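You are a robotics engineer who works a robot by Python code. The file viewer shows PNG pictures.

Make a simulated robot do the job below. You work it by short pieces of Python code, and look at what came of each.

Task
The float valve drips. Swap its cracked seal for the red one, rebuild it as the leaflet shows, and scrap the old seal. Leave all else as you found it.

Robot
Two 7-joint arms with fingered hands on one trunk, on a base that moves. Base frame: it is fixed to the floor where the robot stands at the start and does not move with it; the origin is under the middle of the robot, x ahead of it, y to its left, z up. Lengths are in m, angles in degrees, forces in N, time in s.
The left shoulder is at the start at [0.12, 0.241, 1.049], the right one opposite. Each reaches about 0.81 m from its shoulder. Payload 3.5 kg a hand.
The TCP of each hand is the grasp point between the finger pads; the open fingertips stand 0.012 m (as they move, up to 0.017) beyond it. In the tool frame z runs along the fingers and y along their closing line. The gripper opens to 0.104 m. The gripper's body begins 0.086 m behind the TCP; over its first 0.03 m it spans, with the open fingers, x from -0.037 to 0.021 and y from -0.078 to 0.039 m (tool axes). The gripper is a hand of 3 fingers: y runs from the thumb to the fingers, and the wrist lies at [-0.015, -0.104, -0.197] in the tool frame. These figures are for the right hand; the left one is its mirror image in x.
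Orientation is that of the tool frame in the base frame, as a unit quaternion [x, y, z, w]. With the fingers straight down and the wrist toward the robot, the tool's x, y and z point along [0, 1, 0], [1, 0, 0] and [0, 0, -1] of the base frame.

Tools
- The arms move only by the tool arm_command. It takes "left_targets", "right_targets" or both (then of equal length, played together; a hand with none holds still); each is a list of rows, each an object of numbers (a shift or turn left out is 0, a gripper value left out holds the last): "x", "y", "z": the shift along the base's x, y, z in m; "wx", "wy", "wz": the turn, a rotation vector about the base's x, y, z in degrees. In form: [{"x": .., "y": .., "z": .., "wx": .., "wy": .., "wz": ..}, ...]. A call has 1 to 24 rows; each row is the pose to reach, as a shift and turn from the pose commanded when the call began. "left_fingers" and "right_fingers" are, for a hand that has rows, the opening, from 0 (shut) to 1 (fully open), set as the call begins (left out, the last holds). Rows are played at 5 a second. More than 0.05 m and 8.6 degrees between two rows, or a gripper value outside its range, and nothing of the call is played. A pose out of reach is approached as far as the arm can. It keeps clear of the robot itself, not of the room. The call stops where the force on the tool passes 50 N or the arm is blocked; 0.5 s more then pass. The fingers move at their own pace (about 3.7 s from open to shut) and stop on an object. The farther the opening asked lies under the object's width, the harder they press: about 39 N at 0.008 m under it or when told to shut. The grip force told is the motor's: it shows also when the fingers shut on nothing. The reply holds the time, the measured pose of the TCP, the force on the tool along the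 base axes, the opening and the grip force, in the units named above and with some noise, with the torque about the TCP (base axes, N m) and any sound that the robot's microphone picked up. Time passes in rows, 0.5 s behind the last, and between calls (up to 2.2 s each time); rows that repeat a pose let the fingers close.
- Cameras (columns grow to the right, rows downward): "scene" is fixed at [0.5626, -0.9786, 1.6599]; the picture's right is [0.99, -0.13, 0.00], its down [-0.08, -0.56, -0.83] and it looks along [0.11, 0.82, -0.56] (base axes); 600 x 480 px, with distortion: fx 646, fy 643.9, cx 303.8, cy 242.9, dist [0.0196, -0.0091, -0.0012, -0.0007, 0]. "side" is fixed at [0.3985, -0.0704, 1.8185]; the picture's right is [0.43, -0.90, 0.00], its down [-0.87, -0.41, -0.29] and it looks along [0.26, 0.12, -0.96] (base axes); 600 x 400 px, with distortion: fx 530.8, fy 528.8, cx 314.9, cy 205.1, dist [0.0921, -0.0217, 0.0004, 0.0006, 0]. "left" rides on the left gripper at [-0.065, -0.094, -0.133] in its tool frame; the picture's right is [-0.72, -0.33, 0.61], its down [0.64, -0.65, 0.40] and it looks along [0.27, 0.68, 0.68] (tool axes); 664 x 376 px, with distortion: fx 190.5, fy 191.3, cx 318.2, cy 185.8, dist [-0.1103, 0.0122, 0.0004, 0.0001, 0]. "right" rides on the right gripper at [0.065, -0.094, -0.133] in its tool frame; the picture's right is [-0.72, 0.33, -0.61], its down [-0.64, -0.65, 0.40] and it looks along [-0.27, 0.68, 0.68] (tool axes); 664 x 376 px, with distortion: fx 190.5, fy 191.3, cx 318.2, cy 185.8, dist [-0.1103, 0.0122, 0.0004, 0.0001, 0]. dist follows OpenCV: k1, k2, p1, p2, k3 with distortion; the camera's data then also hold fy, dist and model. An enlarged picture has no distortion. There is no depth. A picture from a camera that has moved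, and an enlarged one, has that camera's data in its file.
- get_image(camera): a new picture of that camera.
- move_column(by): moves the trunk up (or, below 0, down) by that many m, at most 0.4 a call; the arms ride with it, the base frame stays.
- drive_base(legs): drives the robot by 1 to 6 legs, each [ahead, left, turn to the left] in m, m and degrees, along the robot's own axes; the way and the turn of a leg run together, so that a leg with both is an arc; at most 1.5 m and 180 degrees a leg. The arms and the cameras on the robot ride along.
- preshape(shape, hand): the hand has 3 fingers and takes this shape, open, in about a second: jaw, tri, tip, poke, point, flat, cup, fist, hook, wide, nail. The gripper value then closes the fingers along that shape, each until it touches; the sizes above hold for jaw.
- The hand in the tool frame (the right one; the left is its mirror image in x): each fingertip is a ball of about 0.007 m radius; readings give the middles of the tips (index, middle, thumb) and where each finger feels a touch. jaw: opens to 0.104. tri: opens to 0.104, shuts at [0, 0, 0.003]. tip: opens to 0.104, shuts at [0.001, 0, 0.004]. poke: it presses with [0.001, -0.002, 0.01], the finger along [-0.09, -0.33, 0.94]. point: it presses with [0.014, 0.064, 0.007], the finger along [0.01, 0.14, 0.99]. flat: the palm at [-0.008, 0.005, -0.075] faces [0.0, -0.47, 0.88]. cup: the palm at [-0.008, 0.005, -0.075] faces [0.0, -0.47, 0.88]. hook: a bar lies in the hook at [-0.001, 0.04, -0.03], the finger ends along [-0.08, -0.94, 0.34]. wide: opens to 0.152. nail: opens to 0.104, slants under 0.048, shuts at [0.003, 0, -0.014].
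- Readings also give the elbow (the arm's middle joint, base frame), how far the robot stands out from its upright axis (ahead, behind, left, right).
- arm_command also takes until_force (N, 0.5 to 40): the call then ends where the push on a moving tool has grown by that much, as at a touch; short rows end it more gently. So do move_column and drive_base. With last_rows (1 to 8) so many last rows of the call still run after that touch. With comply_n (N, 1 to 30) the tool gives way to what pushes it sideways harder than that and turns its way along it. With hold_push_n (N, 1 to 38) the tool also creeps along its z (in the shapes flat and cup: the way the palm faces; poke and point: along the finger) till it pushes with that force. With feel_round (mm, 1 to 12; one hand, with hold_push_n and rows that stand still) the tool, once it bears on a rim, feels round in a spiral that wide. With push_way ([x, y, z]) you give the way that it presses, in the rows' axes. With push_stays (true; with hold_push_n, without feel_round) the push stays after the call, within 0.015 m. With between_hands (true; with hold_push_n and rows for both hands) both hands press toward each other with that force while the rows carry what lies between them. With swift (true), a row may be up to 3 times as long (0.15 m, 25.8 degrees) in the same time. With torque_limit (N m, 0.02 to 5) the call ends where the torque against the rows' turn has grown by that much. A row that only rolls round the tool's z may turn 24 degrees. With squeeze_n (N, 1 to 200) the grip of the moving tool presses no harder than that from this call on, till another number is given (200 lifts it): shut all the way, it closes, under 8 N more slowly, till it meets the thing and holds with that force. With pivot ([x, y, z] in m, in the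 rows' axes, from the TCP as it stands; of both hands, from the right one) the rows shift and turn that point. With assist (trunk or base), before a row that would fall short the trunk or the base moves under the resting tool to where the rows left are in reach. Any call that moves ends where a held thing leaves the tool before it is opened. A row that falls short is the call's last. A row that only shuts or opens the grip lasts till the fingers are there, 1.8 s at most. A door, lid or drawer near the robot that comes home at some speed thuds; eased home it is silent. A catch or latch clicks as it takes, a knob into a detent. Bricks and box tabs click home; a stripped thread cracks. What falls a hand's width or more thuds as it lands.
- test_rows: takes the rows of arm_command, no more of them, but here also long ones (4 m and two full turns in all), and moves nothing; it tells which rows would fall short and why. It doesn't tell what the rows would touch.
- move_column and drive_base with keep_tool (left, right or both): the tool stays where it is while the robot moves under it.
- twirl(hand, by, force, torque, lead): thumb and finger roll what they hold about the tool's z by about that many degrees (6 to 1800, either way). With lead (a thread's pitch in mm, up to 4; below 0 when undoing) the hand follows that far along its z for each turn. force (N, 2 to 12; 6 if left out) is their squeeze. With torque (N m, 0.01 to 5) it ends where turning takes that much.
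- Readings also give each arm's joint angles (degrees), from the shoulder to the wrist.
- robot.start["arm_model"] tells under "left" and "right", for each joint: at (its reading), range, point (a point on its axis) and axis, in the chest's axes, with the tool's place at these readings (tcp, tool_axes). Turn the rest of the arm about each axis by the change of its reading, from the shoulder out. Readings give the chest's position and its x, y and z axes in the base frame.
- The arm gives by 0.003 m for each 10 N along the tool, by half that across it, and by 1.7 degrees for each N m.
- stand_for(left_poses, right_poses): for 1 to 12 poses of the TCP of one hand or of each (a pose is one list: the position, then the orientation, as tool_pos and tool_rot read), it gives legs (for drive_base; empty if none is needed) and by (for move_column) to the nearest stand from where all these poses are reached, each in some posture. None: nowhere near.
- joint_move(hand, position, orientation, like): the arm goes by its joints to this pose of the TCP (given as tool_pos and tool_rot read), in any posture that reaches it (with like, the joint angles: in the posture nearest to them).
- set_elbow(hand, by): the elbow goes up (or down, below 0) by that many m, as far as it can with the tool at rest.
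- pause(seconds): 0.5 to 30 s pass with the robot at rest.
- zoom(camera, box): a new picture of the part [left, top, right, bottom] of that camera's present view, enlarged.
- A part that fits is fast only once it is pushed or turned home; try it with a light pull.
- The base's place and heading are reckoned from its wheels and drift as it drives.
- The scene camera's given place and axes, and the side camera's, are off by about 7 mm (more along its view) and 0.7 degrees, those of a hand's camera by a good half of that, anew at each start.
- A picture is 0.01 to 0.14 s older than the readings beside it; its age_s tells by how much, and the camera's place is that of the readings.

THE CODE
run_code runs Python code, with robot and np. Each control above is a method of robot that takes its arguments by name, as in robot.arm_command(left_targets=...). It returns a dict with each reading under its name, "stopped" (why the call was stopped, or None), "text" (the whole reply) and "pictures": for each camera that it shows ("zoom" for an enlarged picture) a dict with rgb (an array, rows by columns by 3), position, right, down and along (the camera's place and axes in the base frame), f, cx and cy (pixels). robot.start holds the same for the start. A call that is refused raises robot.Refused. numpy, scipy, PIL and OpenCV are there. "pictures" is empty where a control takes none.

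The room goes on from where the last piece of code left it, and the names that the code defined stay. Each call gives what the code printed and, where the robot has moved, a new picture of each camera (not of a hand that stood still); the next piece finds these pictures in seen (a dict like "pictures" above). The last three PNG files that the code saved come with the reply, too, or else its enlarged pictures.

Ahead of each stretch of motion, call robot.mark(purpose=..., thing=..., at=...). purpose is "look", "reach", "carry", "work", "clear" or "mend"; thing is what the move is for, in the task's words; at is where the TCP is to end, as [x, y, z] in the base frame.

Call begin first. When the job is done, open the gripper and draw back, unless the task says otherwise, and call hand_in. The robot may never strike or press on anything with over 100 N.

Request:
begin()

```text
The code runs in /workdir/runs/start0.
time_s: 0.0
left_tool_pos: [0.5034, 0.2644, 1.1137]
left_tool_rot: [0.708, 0.706, 0.0, 0.0]
left_ft_force: [0.1, 0.1, 0.3]
left_ft_torque: [-0.02, 0.01, 0.01]
left_opening: 0.1035
left_finger_force: 0.0
left_shape: jaw
left_fingertips: [[-0.006, 0.0576, 0.0028], [0.0114, 0.0591, 0.0038], [0.0002, -0.0589, 0.0013]]
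left_joint angles: [117.8, 50.2, -48.3, 109.1, 80.8, -115.2, 51.0]
left_elbow: [0.3234, 0.4564, 1.1095]
right_tool_pos: [0.4777, -0.2361, 1.1551]
right_tool_rot: [0.707, 0.707, 0.001, -0.001]
right_ft_force: [-0.4, -0.3, -0.7]
right_ft_torque: [0.01, 0.01, -0.02]
right_opening: 0.1037
right_finger_force: 0.1
right_shape: jaw
right_fingertips: [[0.0059, 0.0572, 0.0032], [-0.0111, 0.0587, 0.0038], [-0.0006, -0.0588, 0.0015]]
right_joint angles: [131.9, 47.3, -57.6, 106.0, -91.0, 115.2, -123.7]
right_elbow: [0.3167, -0.4464, 1.1598]
trunk travel left (down, up): [-0.149, 0.605]
robot x, y, heading: [-0.0026, -0.0035, 0.1]
stands out: [0.578, 0.24, 0.535, 0.521]
chest position: [0.1005, -0.0007, 1.0545]
chest axes: [[0.9602, 0.0, -0.2793], [0.0, 1.0, 0.0], [0.2793, 0.0, 0.9602]]
at 0 s; pictures: scene, right, left, side
```

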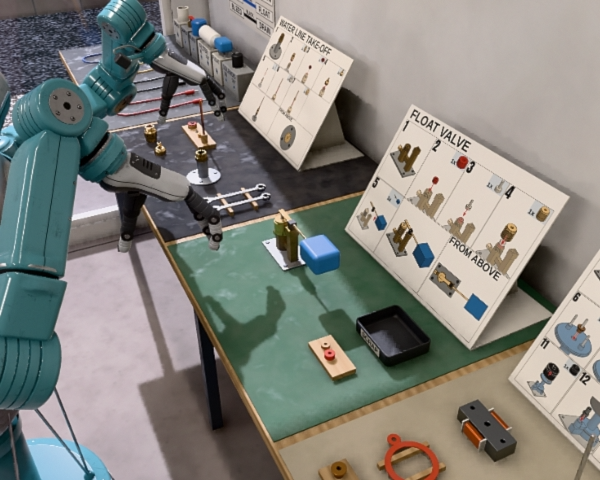

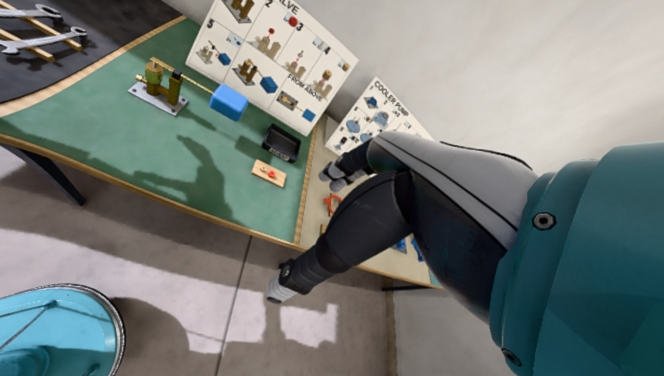

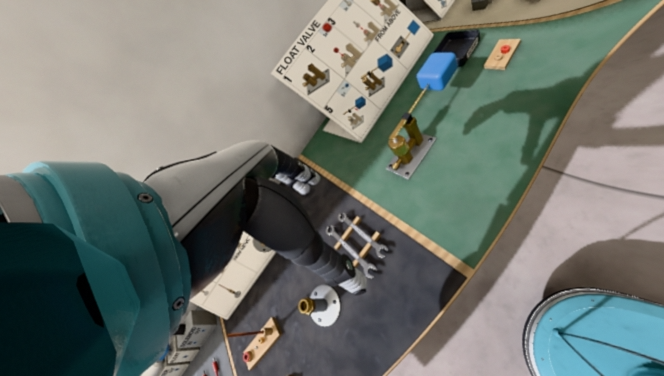

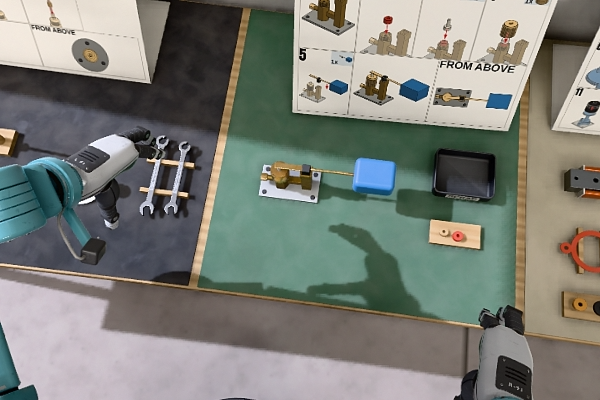

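```python
from PIL import Image
def Z(cam,box,name=None):
    r=robot.zoom(camera=cam,box=box)
    p=r['pictures']['zoom']
    if name: Image.fromarray(p['rgb']).save(name)
    return p
p=Z('scene',[340,95,580,355],'a.png'); print({k:v for k,v in p.items() if k!='rgb'},p['rgb'].shape)
p=Z('scene',[255,195,355,285],'b.png')
p=Z('side',[250,135,410,225],'c.png')
```

```text
{'position': array([ 0.5626, -0.9786,  1.6599]), 'right': array([ 0.991, -0.134,  0.   ]), 'down': array([-0.0751, -0.5557, -0.828 ]), 'along': array([ 0.1109,  0.8205, -0.5608]), 'f': 1186.8, 'cx': 36.8, 'cy': 272.0, 'age_s': 0.049} (479, 600, 3)
at 0 s; pictures: a.png, b.png, c.png
```

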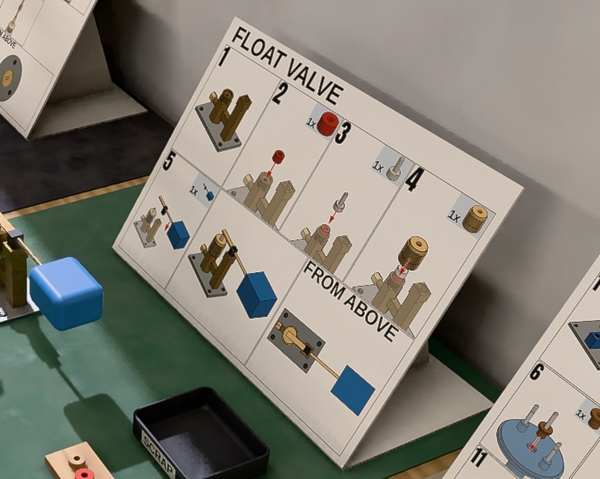

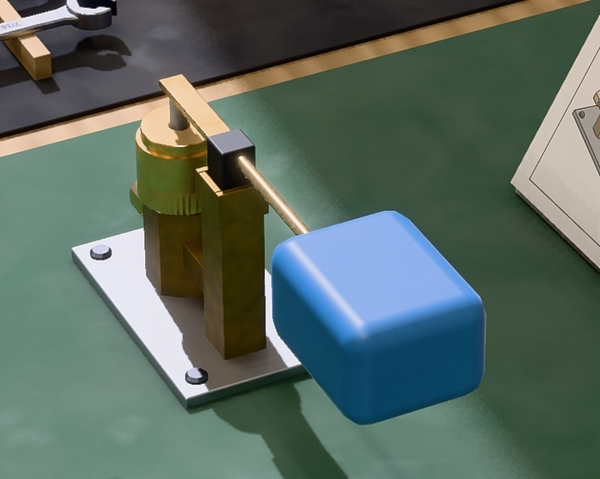

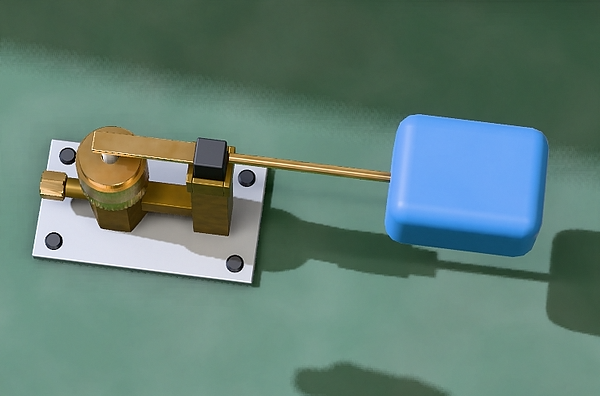

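```python
def big(p,name,s=2):
    im=Image.fromarray(p['rgb']); im=im.resize((int(im.width*s),int(im.height*s)),Image.LANCZOS); im.save(name)
p=Z('scene',[385,120,485,220]); big(p,'a.png')
p=Z('scene',[445,165,555,280]); big(p,'b.png')
p=Z('scene',[345,175,445,275]); big(p,'c.png')
```

```text
at 0 s; pictures: a.png, b.png, c.png
```

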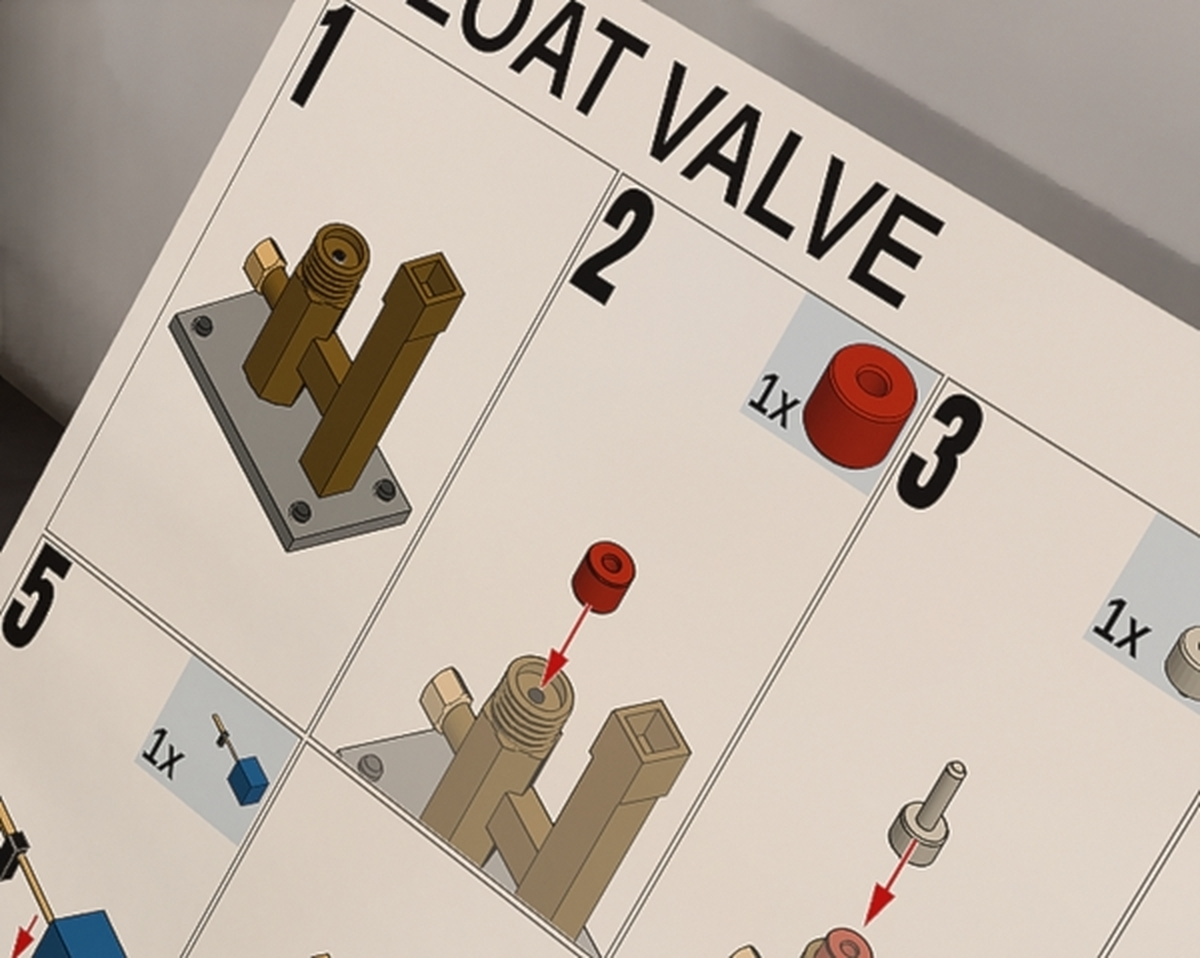

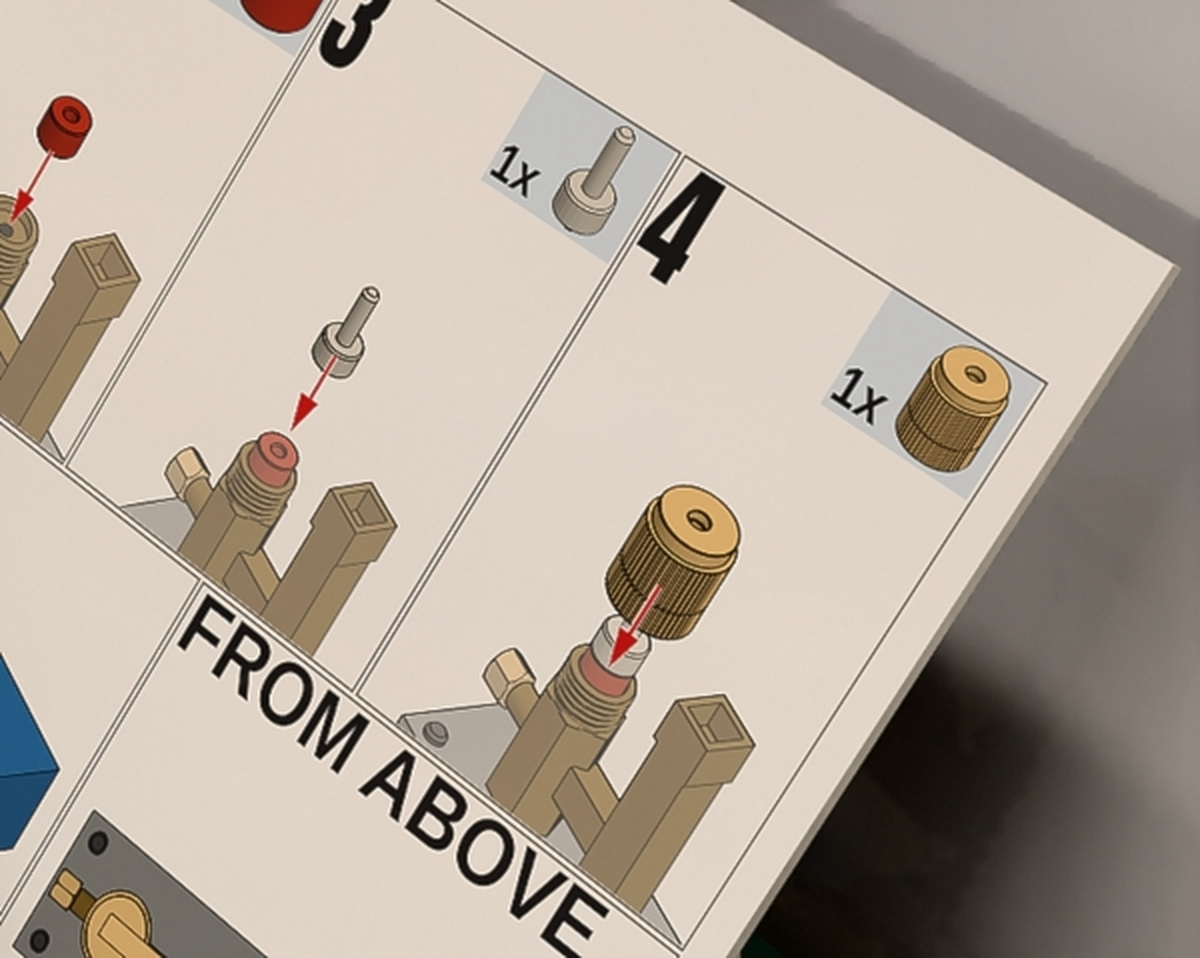

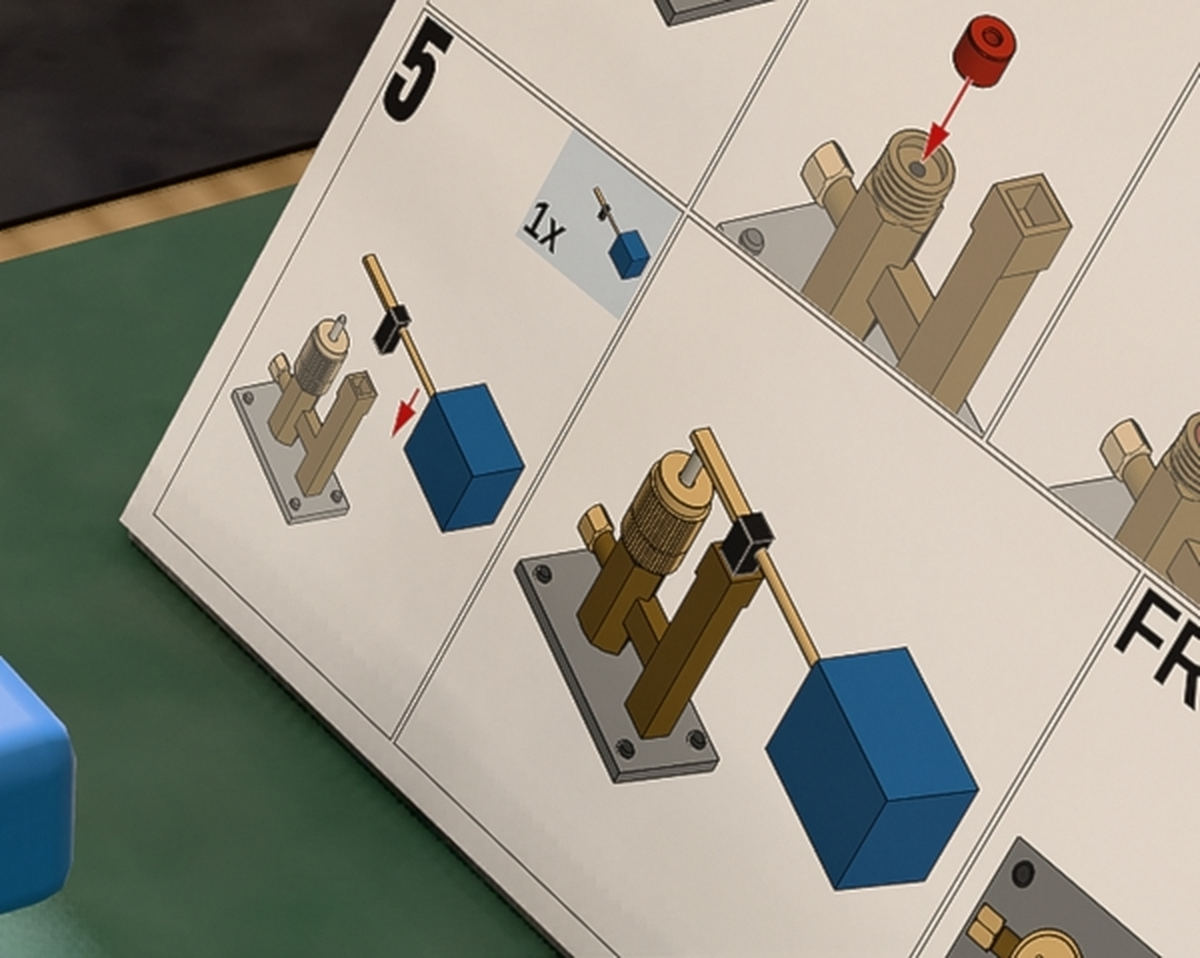

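```python
p=Z('side',[290,40,390,115]); big(p,'a.png')
p=Z('side',[350,45,520,135]); big(p,'b.png')
p=Z('side',[410,185,510,255]); big(p,'c.png')
```

```text
at 0 s; pictures: a.png, b.png, c.png
```

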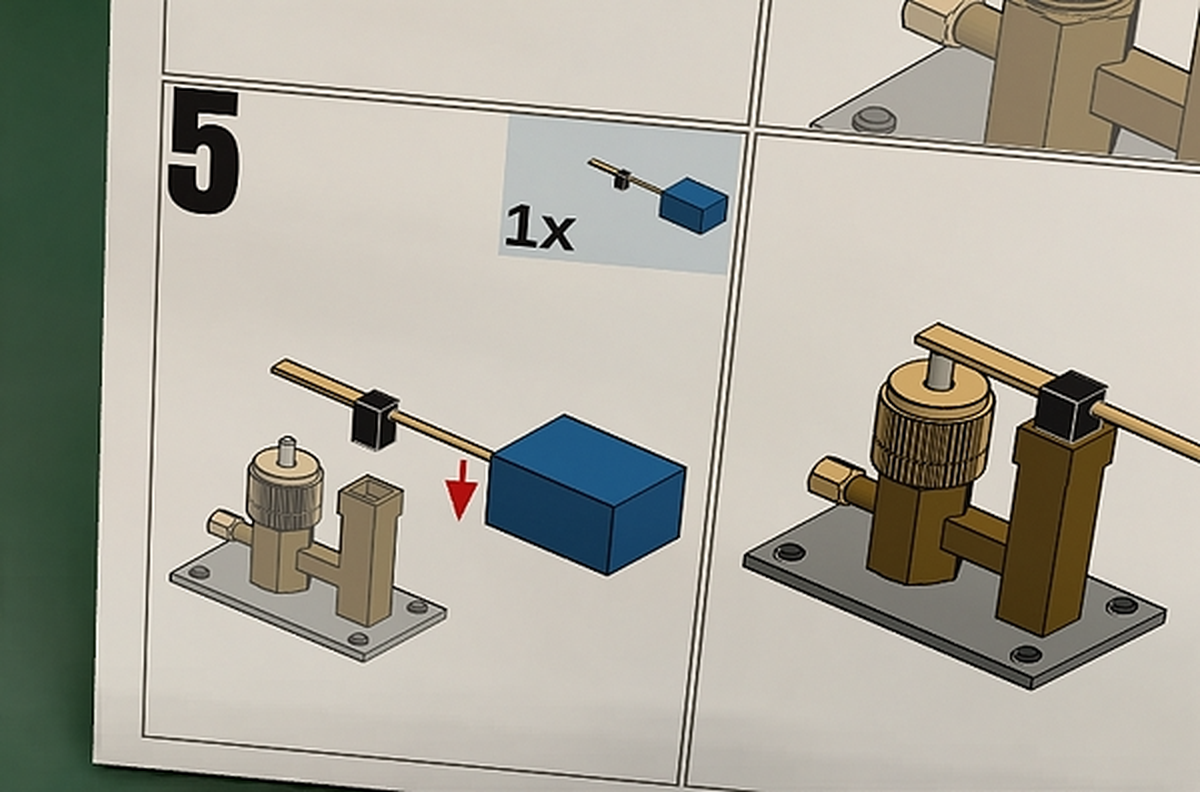

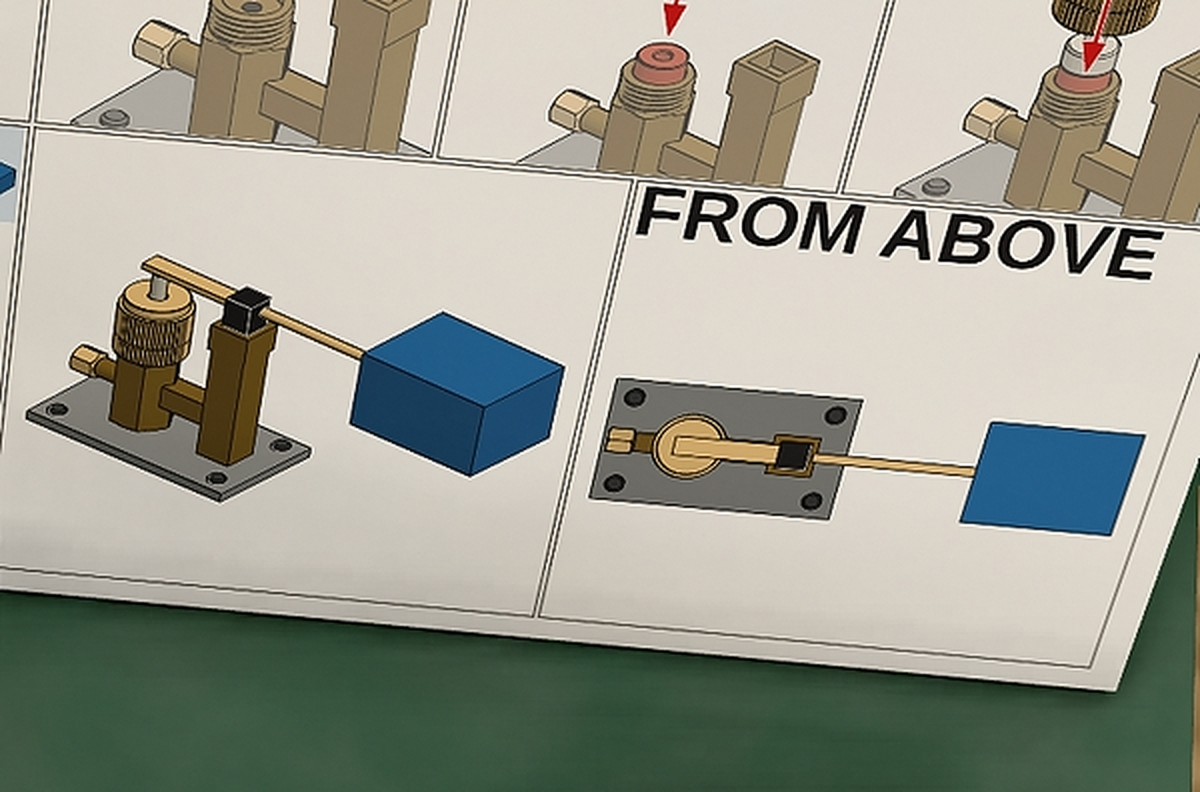

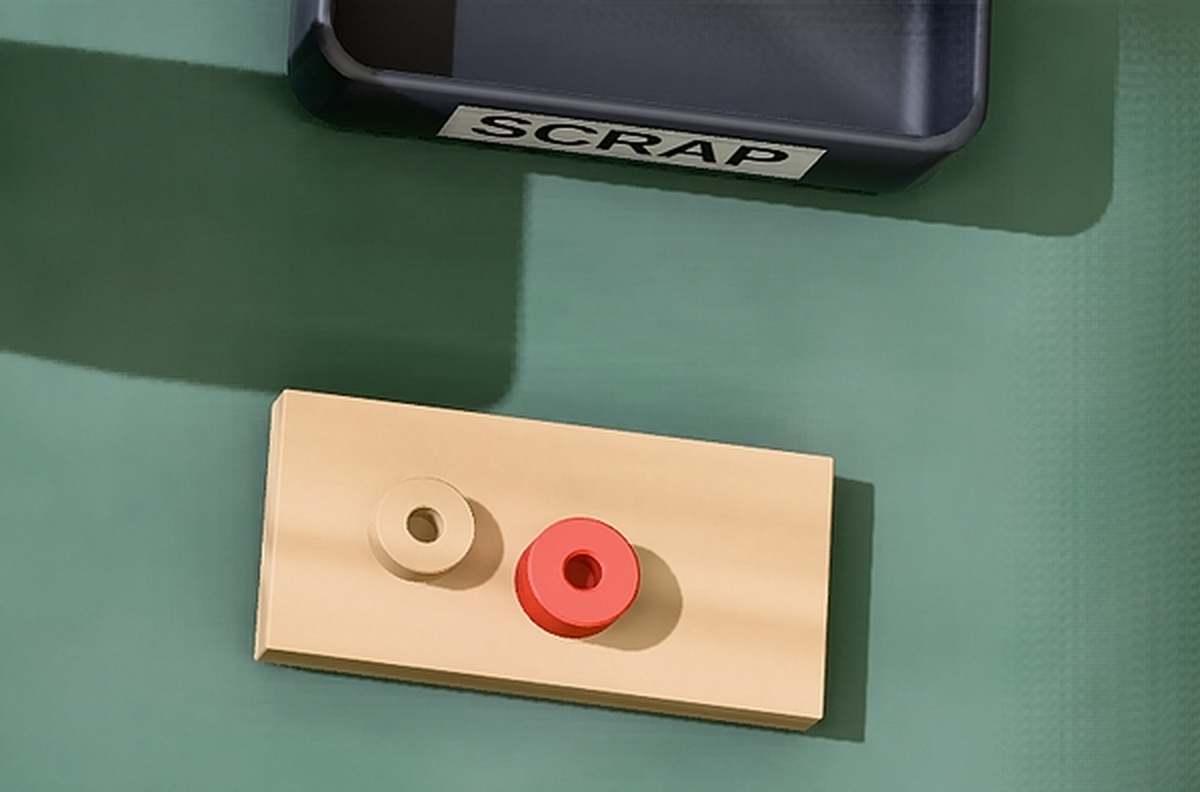

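```python
P={}
P['s_board']=Z('scene',[285,320,385,400]); big(P['s_board'],'a.png')
P['s_valve']=Z('scene',[250,200,350,280]); big(P['s_valve'],'b.png')
P['t_valve']=Z('side',[245,145,345,212]); big(P['t_valve'],'c.png')
for k in P: print(k,{a:v for a,v in P[k].items() if a!='rgb'},P[k]['rgb'].shape)
print(robot.start.keys())
print({a:v for a,v in robot.start['pictures']['right'].items() if a!='rgb'})
```

```text
s_board {'position': array([ 0.5626, -0.9786,  1.6599]), 'right': array([ 0.991, -0.134,  0.   ]), 'down': array([-0.0751, -0.5557, -0.828 ]), 'along': array([ 0.1109,  0.8205, -0.5608]), 'f': 3855.8, 'cx': 113.8, 'cy': -461.8, 'age_s': 0.049} (479, 600, 3)
s_valve {'position': array([ 0.5626, -0.9786,  1.6599]), 'right': array([ 0.991, -0.134,  0.   ]), 'down': array([-0.0751, -0.5557, -0.828 ]), 'along': array([ 0.1109,  0.8205, -0.5608]), 'f': 3851.9, 'cx': 322.5, 'cy': 256.5, 'age_s': 0.049} (479, 600, 3)
t_valve {'position': array([ 0.3985, -0.0704,  1.8185]), 'right': array([ 0.4284, -0.9036,  0.    ]), 'down': array([-0.8654, -0.4102, -0.2879]), 'along': array([ 0.2601,  0.1233, -0.9577]), 'f': 3126.9, 'cx': 417.0, 'cy': 354.9, 'age_s': 0.04} (396, 600, 3)
dict_keys(['stopped', 'text', 'time_s', 'left_tool_pos', 'left_tool_rot', 'left_ft_force', 'left_ft_torque', 'left_opening', 'left_finger_force', 'left_shape', 'left_fingertips', 'left_joint angles', 'left_elbow', 'right_tool_pos', 'right_tool_rot', 'right_ft_force', 'right_ft_torque', 'right_opening', 'right_finger_force', 'right_shape', 'right_fingertips', 'right_joint angles', 'right_elbow', 'trunk travel left (down, up)', 'robot x, y, heading', 'stands out', 'chest position', 'chest axes', 'pictures', 'arm_model'])
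{'position': array([ 0.3837, -0.1718,  1.2874]), 'right': array([ 0.327 , -0.7186,  0.6138]), 'down': array([-0.6522, -0.6416, -0.4037]), 'along': array([ 0.6839, -0.2682, -0.6784]), 'f': 190.5, 'cx': 318.2, 'cy': 185.8, 'fy': 191.3, 'dist': array([-1.103e-01,  1.220e-02,  4.000e-04,  1.000e-04,  0.000e+00]), 'model': 'radial', 'age_s': 0.035}
at 0 s; pictures: a.png, b.png, c.png
```

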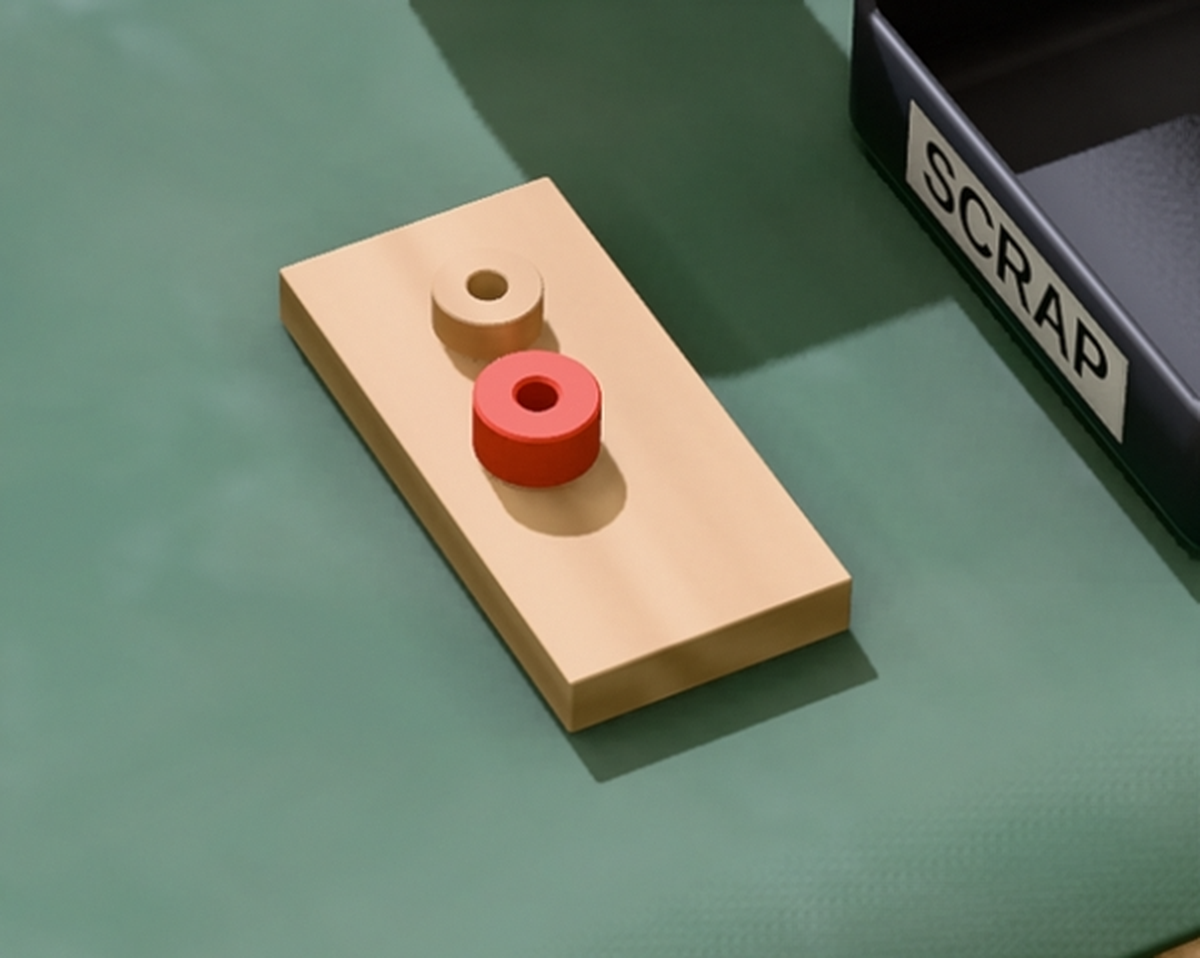

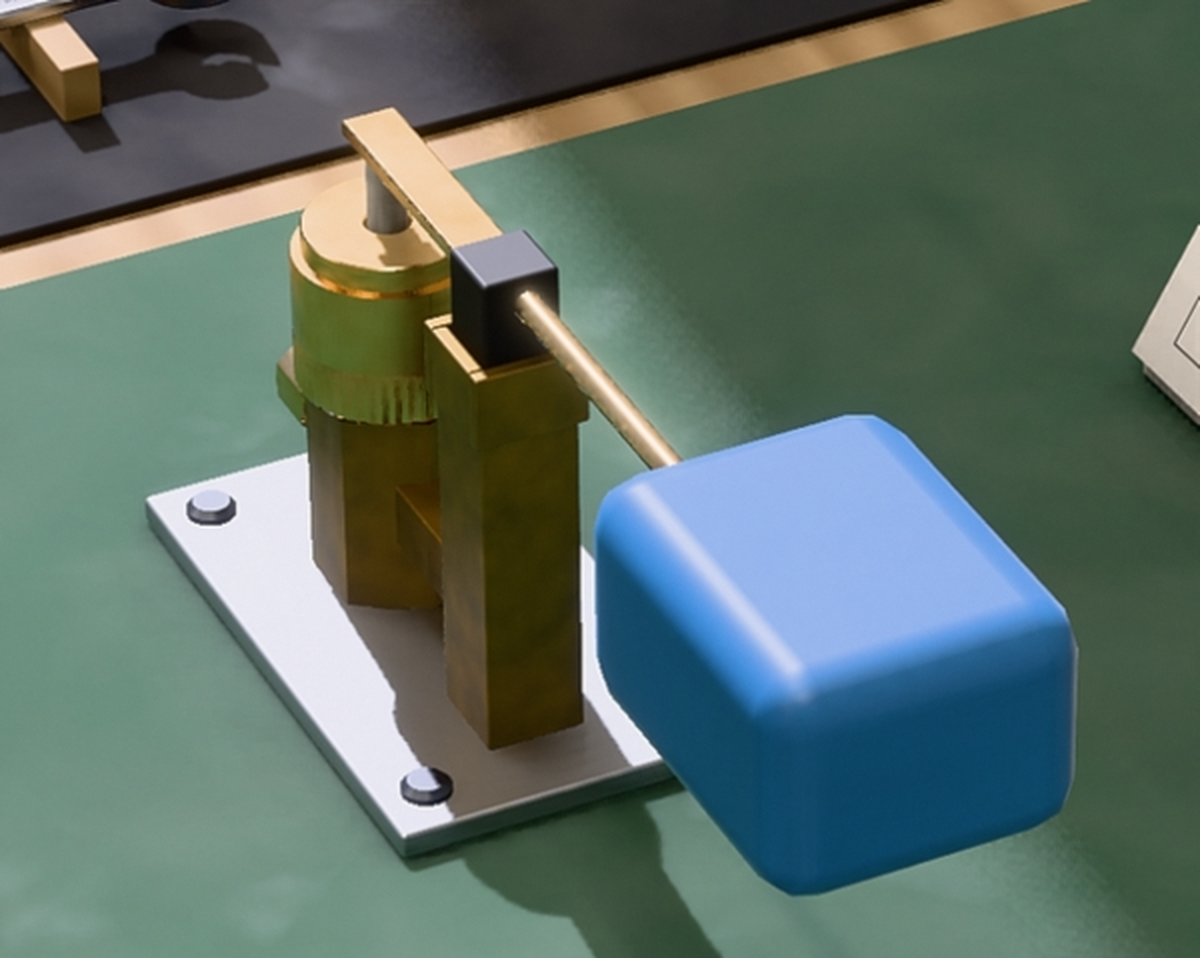

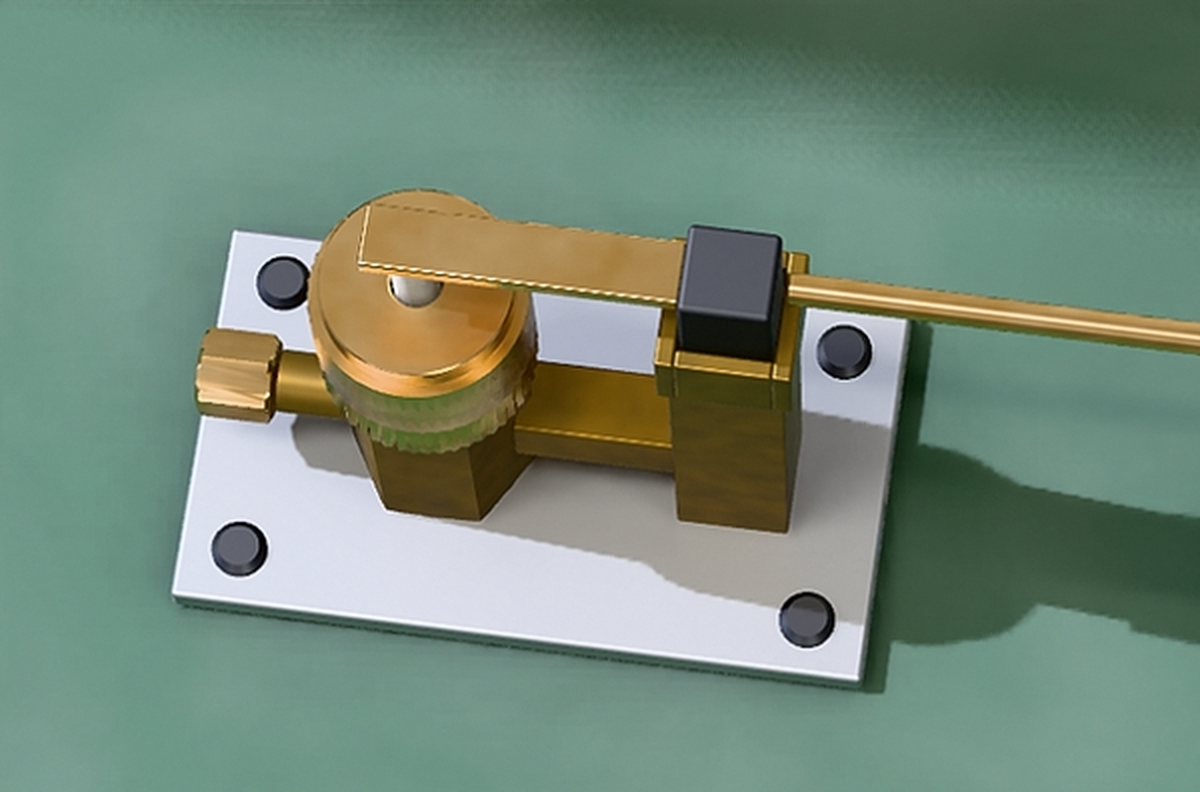

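```python
import cv2
from scipy.spatial.transform import Rotation as R
np.set_printoptions(precision=4,suppress=True,linewidth=150)
P['t_board']=Z('side',[410,185,510,255])
def ray(p,u,v,s=2):
    u=(u+.5)/s-.5; v=(v+.5)/s-.5
    if 'dist' in p and p['dist'] is not None:
        K=np.array([[p['f'],0,p['cx']],[0,p.get('fy',p['f']),p['cy']],[0,0,1]])
        x,y=cv2.undistortPointsIter(np.array([[[u,v]]],float),K,np.array(p['dist'],float),None,None,(3,100,1e-9))[0,0]
    else:
        x=(u-p['cx'])/p['f']; y=(v-p['cy'])/p['f']
    d=x*np.array(p['right'])+y*np.array(p['down'])+np.array(p['along'])
    return np.array(p['position'],float),d/np.linalg.norm(d)
def tri(*rays):
    A=np.zeros((3,3));b=np.zeros(3)
    for o,d in rays:
        M=np.eye(3)-np.outer(d,d);A+=M;b+=M@o
    x=np.linalg.solve(A,b)
    return x,[round(float(np.linalg.norm(np.cross(x-o,d))),4) for o,d in rays]
def onz(r,z):
    o,d=r; return o+d*(z-o[2])/d[2]
def proj(p,X,s=2):
    d=np.array(X)-np.array(p['position']); z=d@p['along']; x=d@p['right']/z; y=d@p['down']/z
    if 'dist' in p and p['dist'] is not None:
        k=p['dist']; r2=x*x+y*y; g=1+k[0]*r2+k[1]*r2*r2
        x,y=x*g+2*k[2]*x*y+k[3]*(r2+2*x*x), y*g+k[2]*(r2+2*y*y)+2*k[3]*x*y
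    u=p['f']*x+p['cx']; v=p.get('fy',p['f'])*y+p['cy']
    return np.array([(u+.5)*s-.5,(v+.5)*s-.5])
pairs={
'screwFL':(('s_valve',211,501),('t_valve',238,546)),
'screwFR':(('s_valve',426,779),('t_valve',808,617)),
'plateFL':(('s_valve',147,498),('t_valve',173,595)),
'plateFR':(('s_valve',406,838),('t_valve',860,680)),
'tipF':(('s_valve',343,121),('t_valve',359,263)),
'tipB':(('s_valve',392,108),('t_valve',367,204)),
'blkFL':(('s_valve',452,249),('t_valve',680,285)),
'blkFR':(('s_valve',484,287),('t_valve',772,294)),
'blkBR':(('s_valve',557,267),('t_valve',781,235)),
'blkBL':(('s_valve',524,230),('t_valve',690,226)),
'postFRbot':(('s_valve',493,749),('t_valve',787,532)),
'brdBL':(('s_board',547,177),('t_board',286,390)),
'brdBR':(('s_board',850,577),('t_board',833,458)),
'brdFR':(('s_board',571,683),('t_board',823,717)),
'brdFL':(('s_board',280,270),('t_board',264,647)),
'seal':(('s_board',536,394),('t_board',582,570)),
'rest':(('s_board',487,285),('t_board',425,524)),
}
for k,v in pairs.items():
    print(k,*tri(*[ray(P[a],u,w) for a,u,w in v]))
P['r_valve']=Z('right',[120,45,260,130]); big(P['r_valve'],'a.png')
P['l_valve']=Z('left',[360,95,470,190]); big(P['l_valve'],'b.png')
P['r_board']=Z('right',[225,130,325,195]); big(P['r_board'],'c.png')
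```

```text
screwFL [0.6346 0.1425 0.9023] [0.0027, 0.0027]
screwFR [0.6629 0.0585 0.8997] [0.003, 0.003]
plateFL [0.6238 0.1485 0.9   ] [0.0027, 0.0027]
plateFR [0.6582 0.0474 0.8961] [0.003, 0.003]
tipF [0.658  0.1263 0.9879] [0.0029, 0.0029]
tipB [0.6666 0.1293 0.9879] [0.0029, 0.0029]
blkFL [0.6728 0.0833 0.9886] [0.0015, 0.0015]
blkFR [0.6769 0.0709 0.9889] [0.0012, 0.0012]
blkBR [0.6874 0.0739 0.989 ] [0.0032, 0.0032]
blkBL [0.6834 0.0862 0.9887] [0.0033, 0.0033]
postFRbot [0.6749 0.0677 0.898 ] [0.0034, 0.0034]
brdBL [ 0.718  -0.1515  0.8951] [0.0036, 0.0036]
brdBR [ 0.746  -0.2346  0.8928] [0.0038, 0.0038]
brdFR [ 0.7053 -0.248   0.892 ] [0.0032, 0.0032]
brdFL [ 0.6774 -0.1641  0.8938] [0.003, 0.003]
seal [ 0.7077 -0.2036  0.9029] [0.0032, 0.0032]
rest [ 0.7048 -0.1789  0.901 ] [0.0033, 0.0033]
at 0 s; pictures: a.png, b.png, c.png
```

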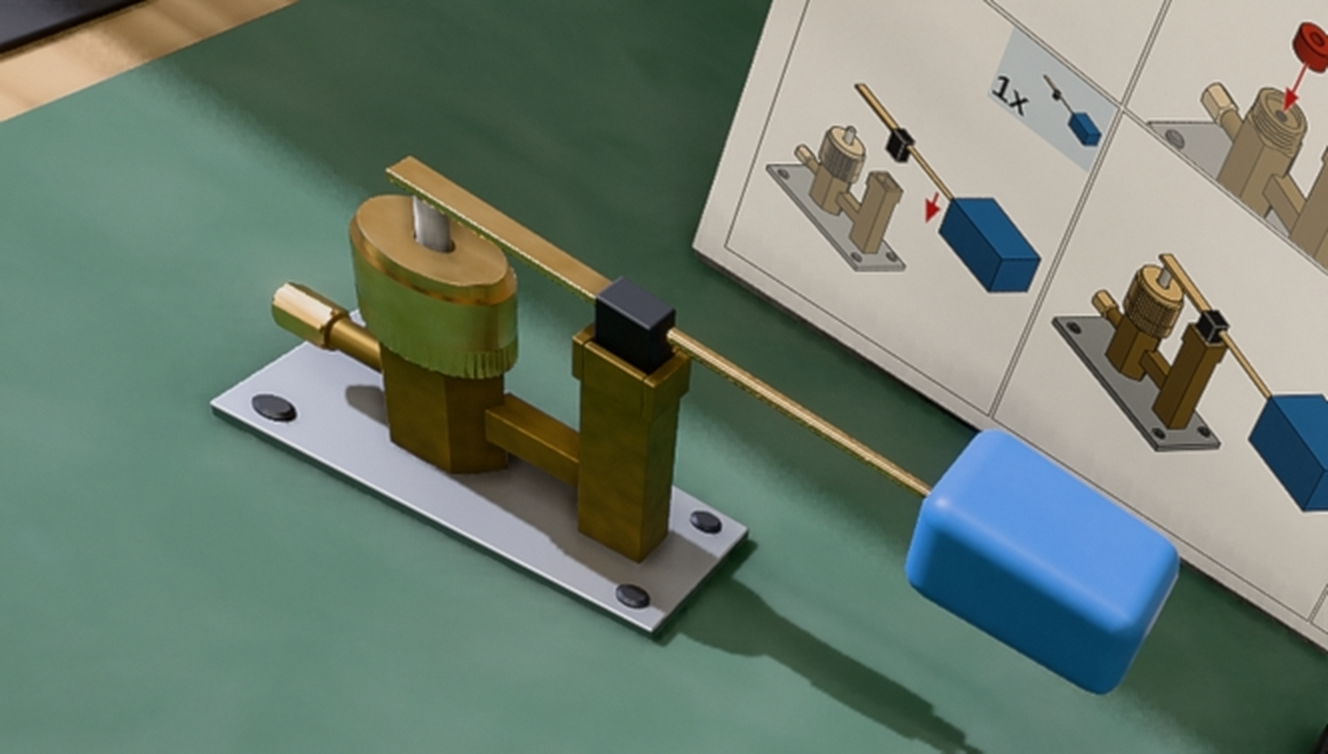

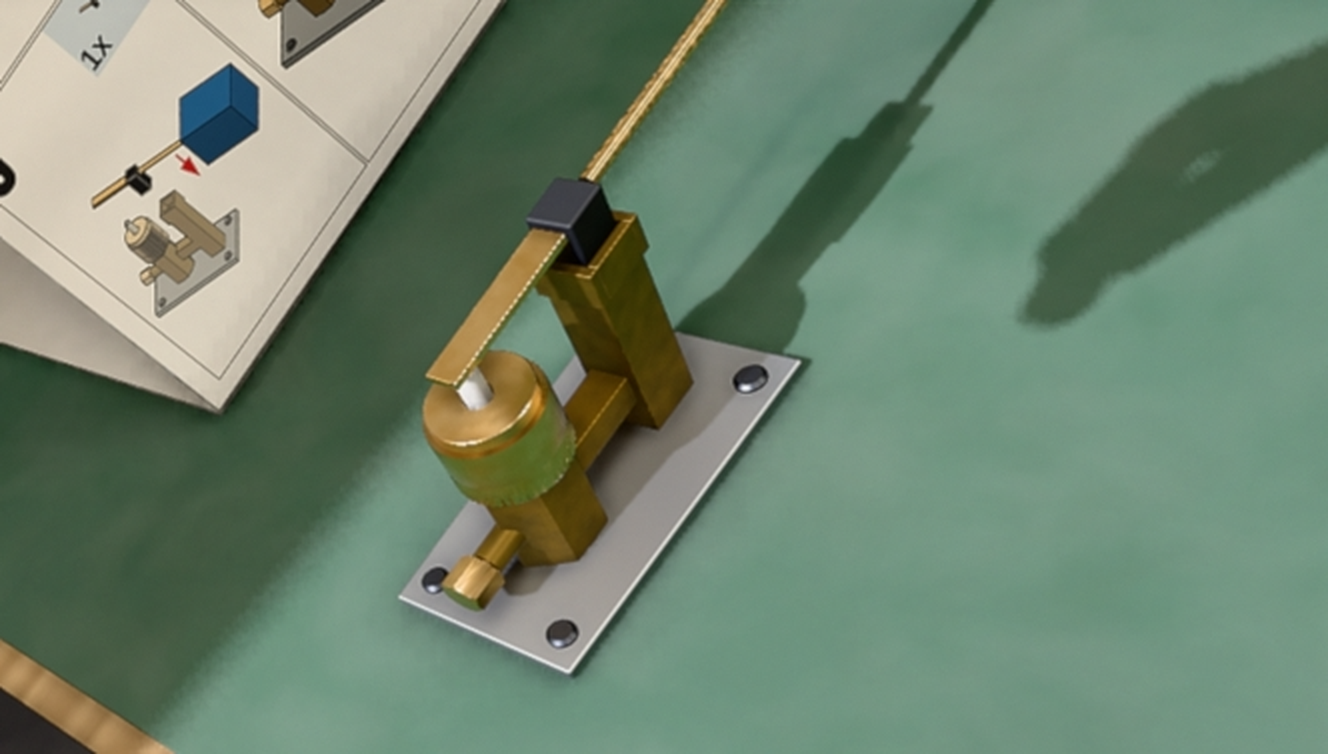

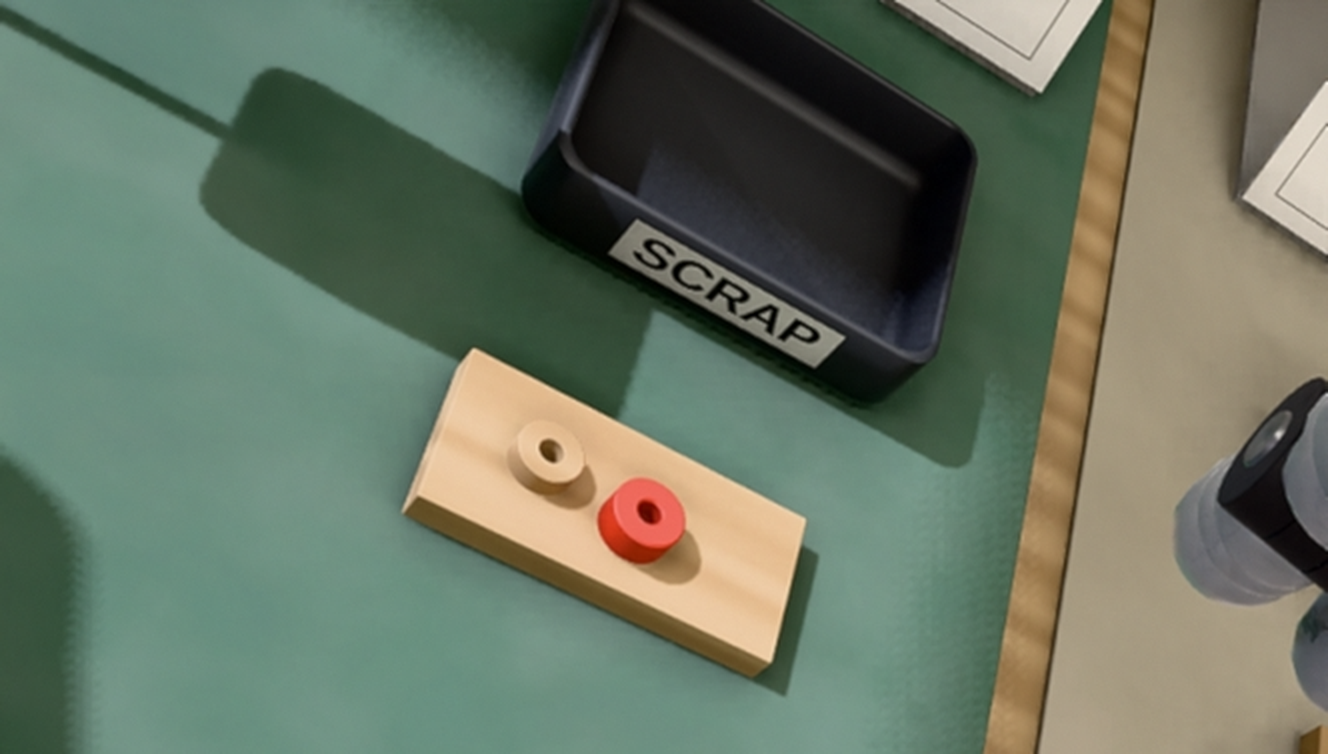

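```python
P['s_rh0']=Z('scene',[110,175,230,271]); big(P['s_rh0'],'a.png')
P['t_lh0']=Z('side',[40,120,200,235]); big(P['t_lh0'],'b.png')
P['r_f0']=Z('right',[215,140,445,315]); big(P['r_f0'],'c.png')
import json
print(robot.start['arm_model'])
```

```text
{'left': {'at': [117.83, 50.16, -48.32, 109.1, 80.84, -115.17, 50.99], 'range': [[-66.0, 170.0], [-23.0, 147.0], [-147.0, 147.0], [2.0, 144.0], [-164.0, 164.0], [-115.0, 115.0], [-172.0, 172.0]], 'point': [[0.02, 0.1735, 0.0], [0.02, 0.2405, 0.0], [0.0713, 0.31, 0.0271], [0.1965, 0.4583, 0.1148], [0.2138, 0.412, 0.1943], [0.2139, 0.2789, 0.3289], [0.2579, 0.2789, 0.296]], 'axis': [[0.0, -1.0, 0.0], [-0.4669, 0.0, 0.8843], [-0.5666, -0.7678, -0.2991], [0.8002, -0.4261, -0.422], [-0.0004, 0.7034, -0.7108], [-0.4646, -0.6296, -0.6227], [-0.8013, -0.0004, 0.5983]], 'slides': [False, False, False, False, False, False, False], 'tcp': [0.3694, 0.2639, 0.1687], 'tool_axes': [[-0.0005, 1.0, 0.0001], [0.96, 0.0005, 0.2799], [0.2799, 0.0002, -0.96]]}, 'right': {'at': [131.89, 47.29, -57.56, 106.01, -91.03, 115.16, -123.72], 'range': [[-66.0, 170.0], [-23.0, 147.0], [-147.0, 147.0], [2.0, 144.0], [-164.0, 164.0], [-115.0, 115.0], [-172.0, 172.0]], 'point': [[0.02, -0.1735, 0.0], [0.02, -0.2405, 0.0], [0.0657, -0.307, 0.041], [0.1753, -0.4457, 0.16], [0.1865, -0.3944, 0.2374], [0.1789, -0.2518, 0.3618], [0.223, -0.2518, 0.3289]], 'axis': [[0.0, -1.0, 0.0], [0.6677, 0.0, -0.7444], [0.5049, -0.7348, 0.4529], [-0.8569, -0.3638, 0.3651], [-0.0398, 0.7529, 0.6569], [-0.4984, 0.5549, -0.6661], [0.8008, 0.0002, -0.599]], 'slides': [False, False, False, False, False, False, False], 'tcp': [0.3343, -0.2367, 0.2015], 'tool_axes': [[-0.0004, 1.0, -0.0001], [0.9603, 0.0004, 0.2791], [0.2791, 0.0, -0.9603]]}}
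at 0 s; pictures: a.png, b.png, c.png
```

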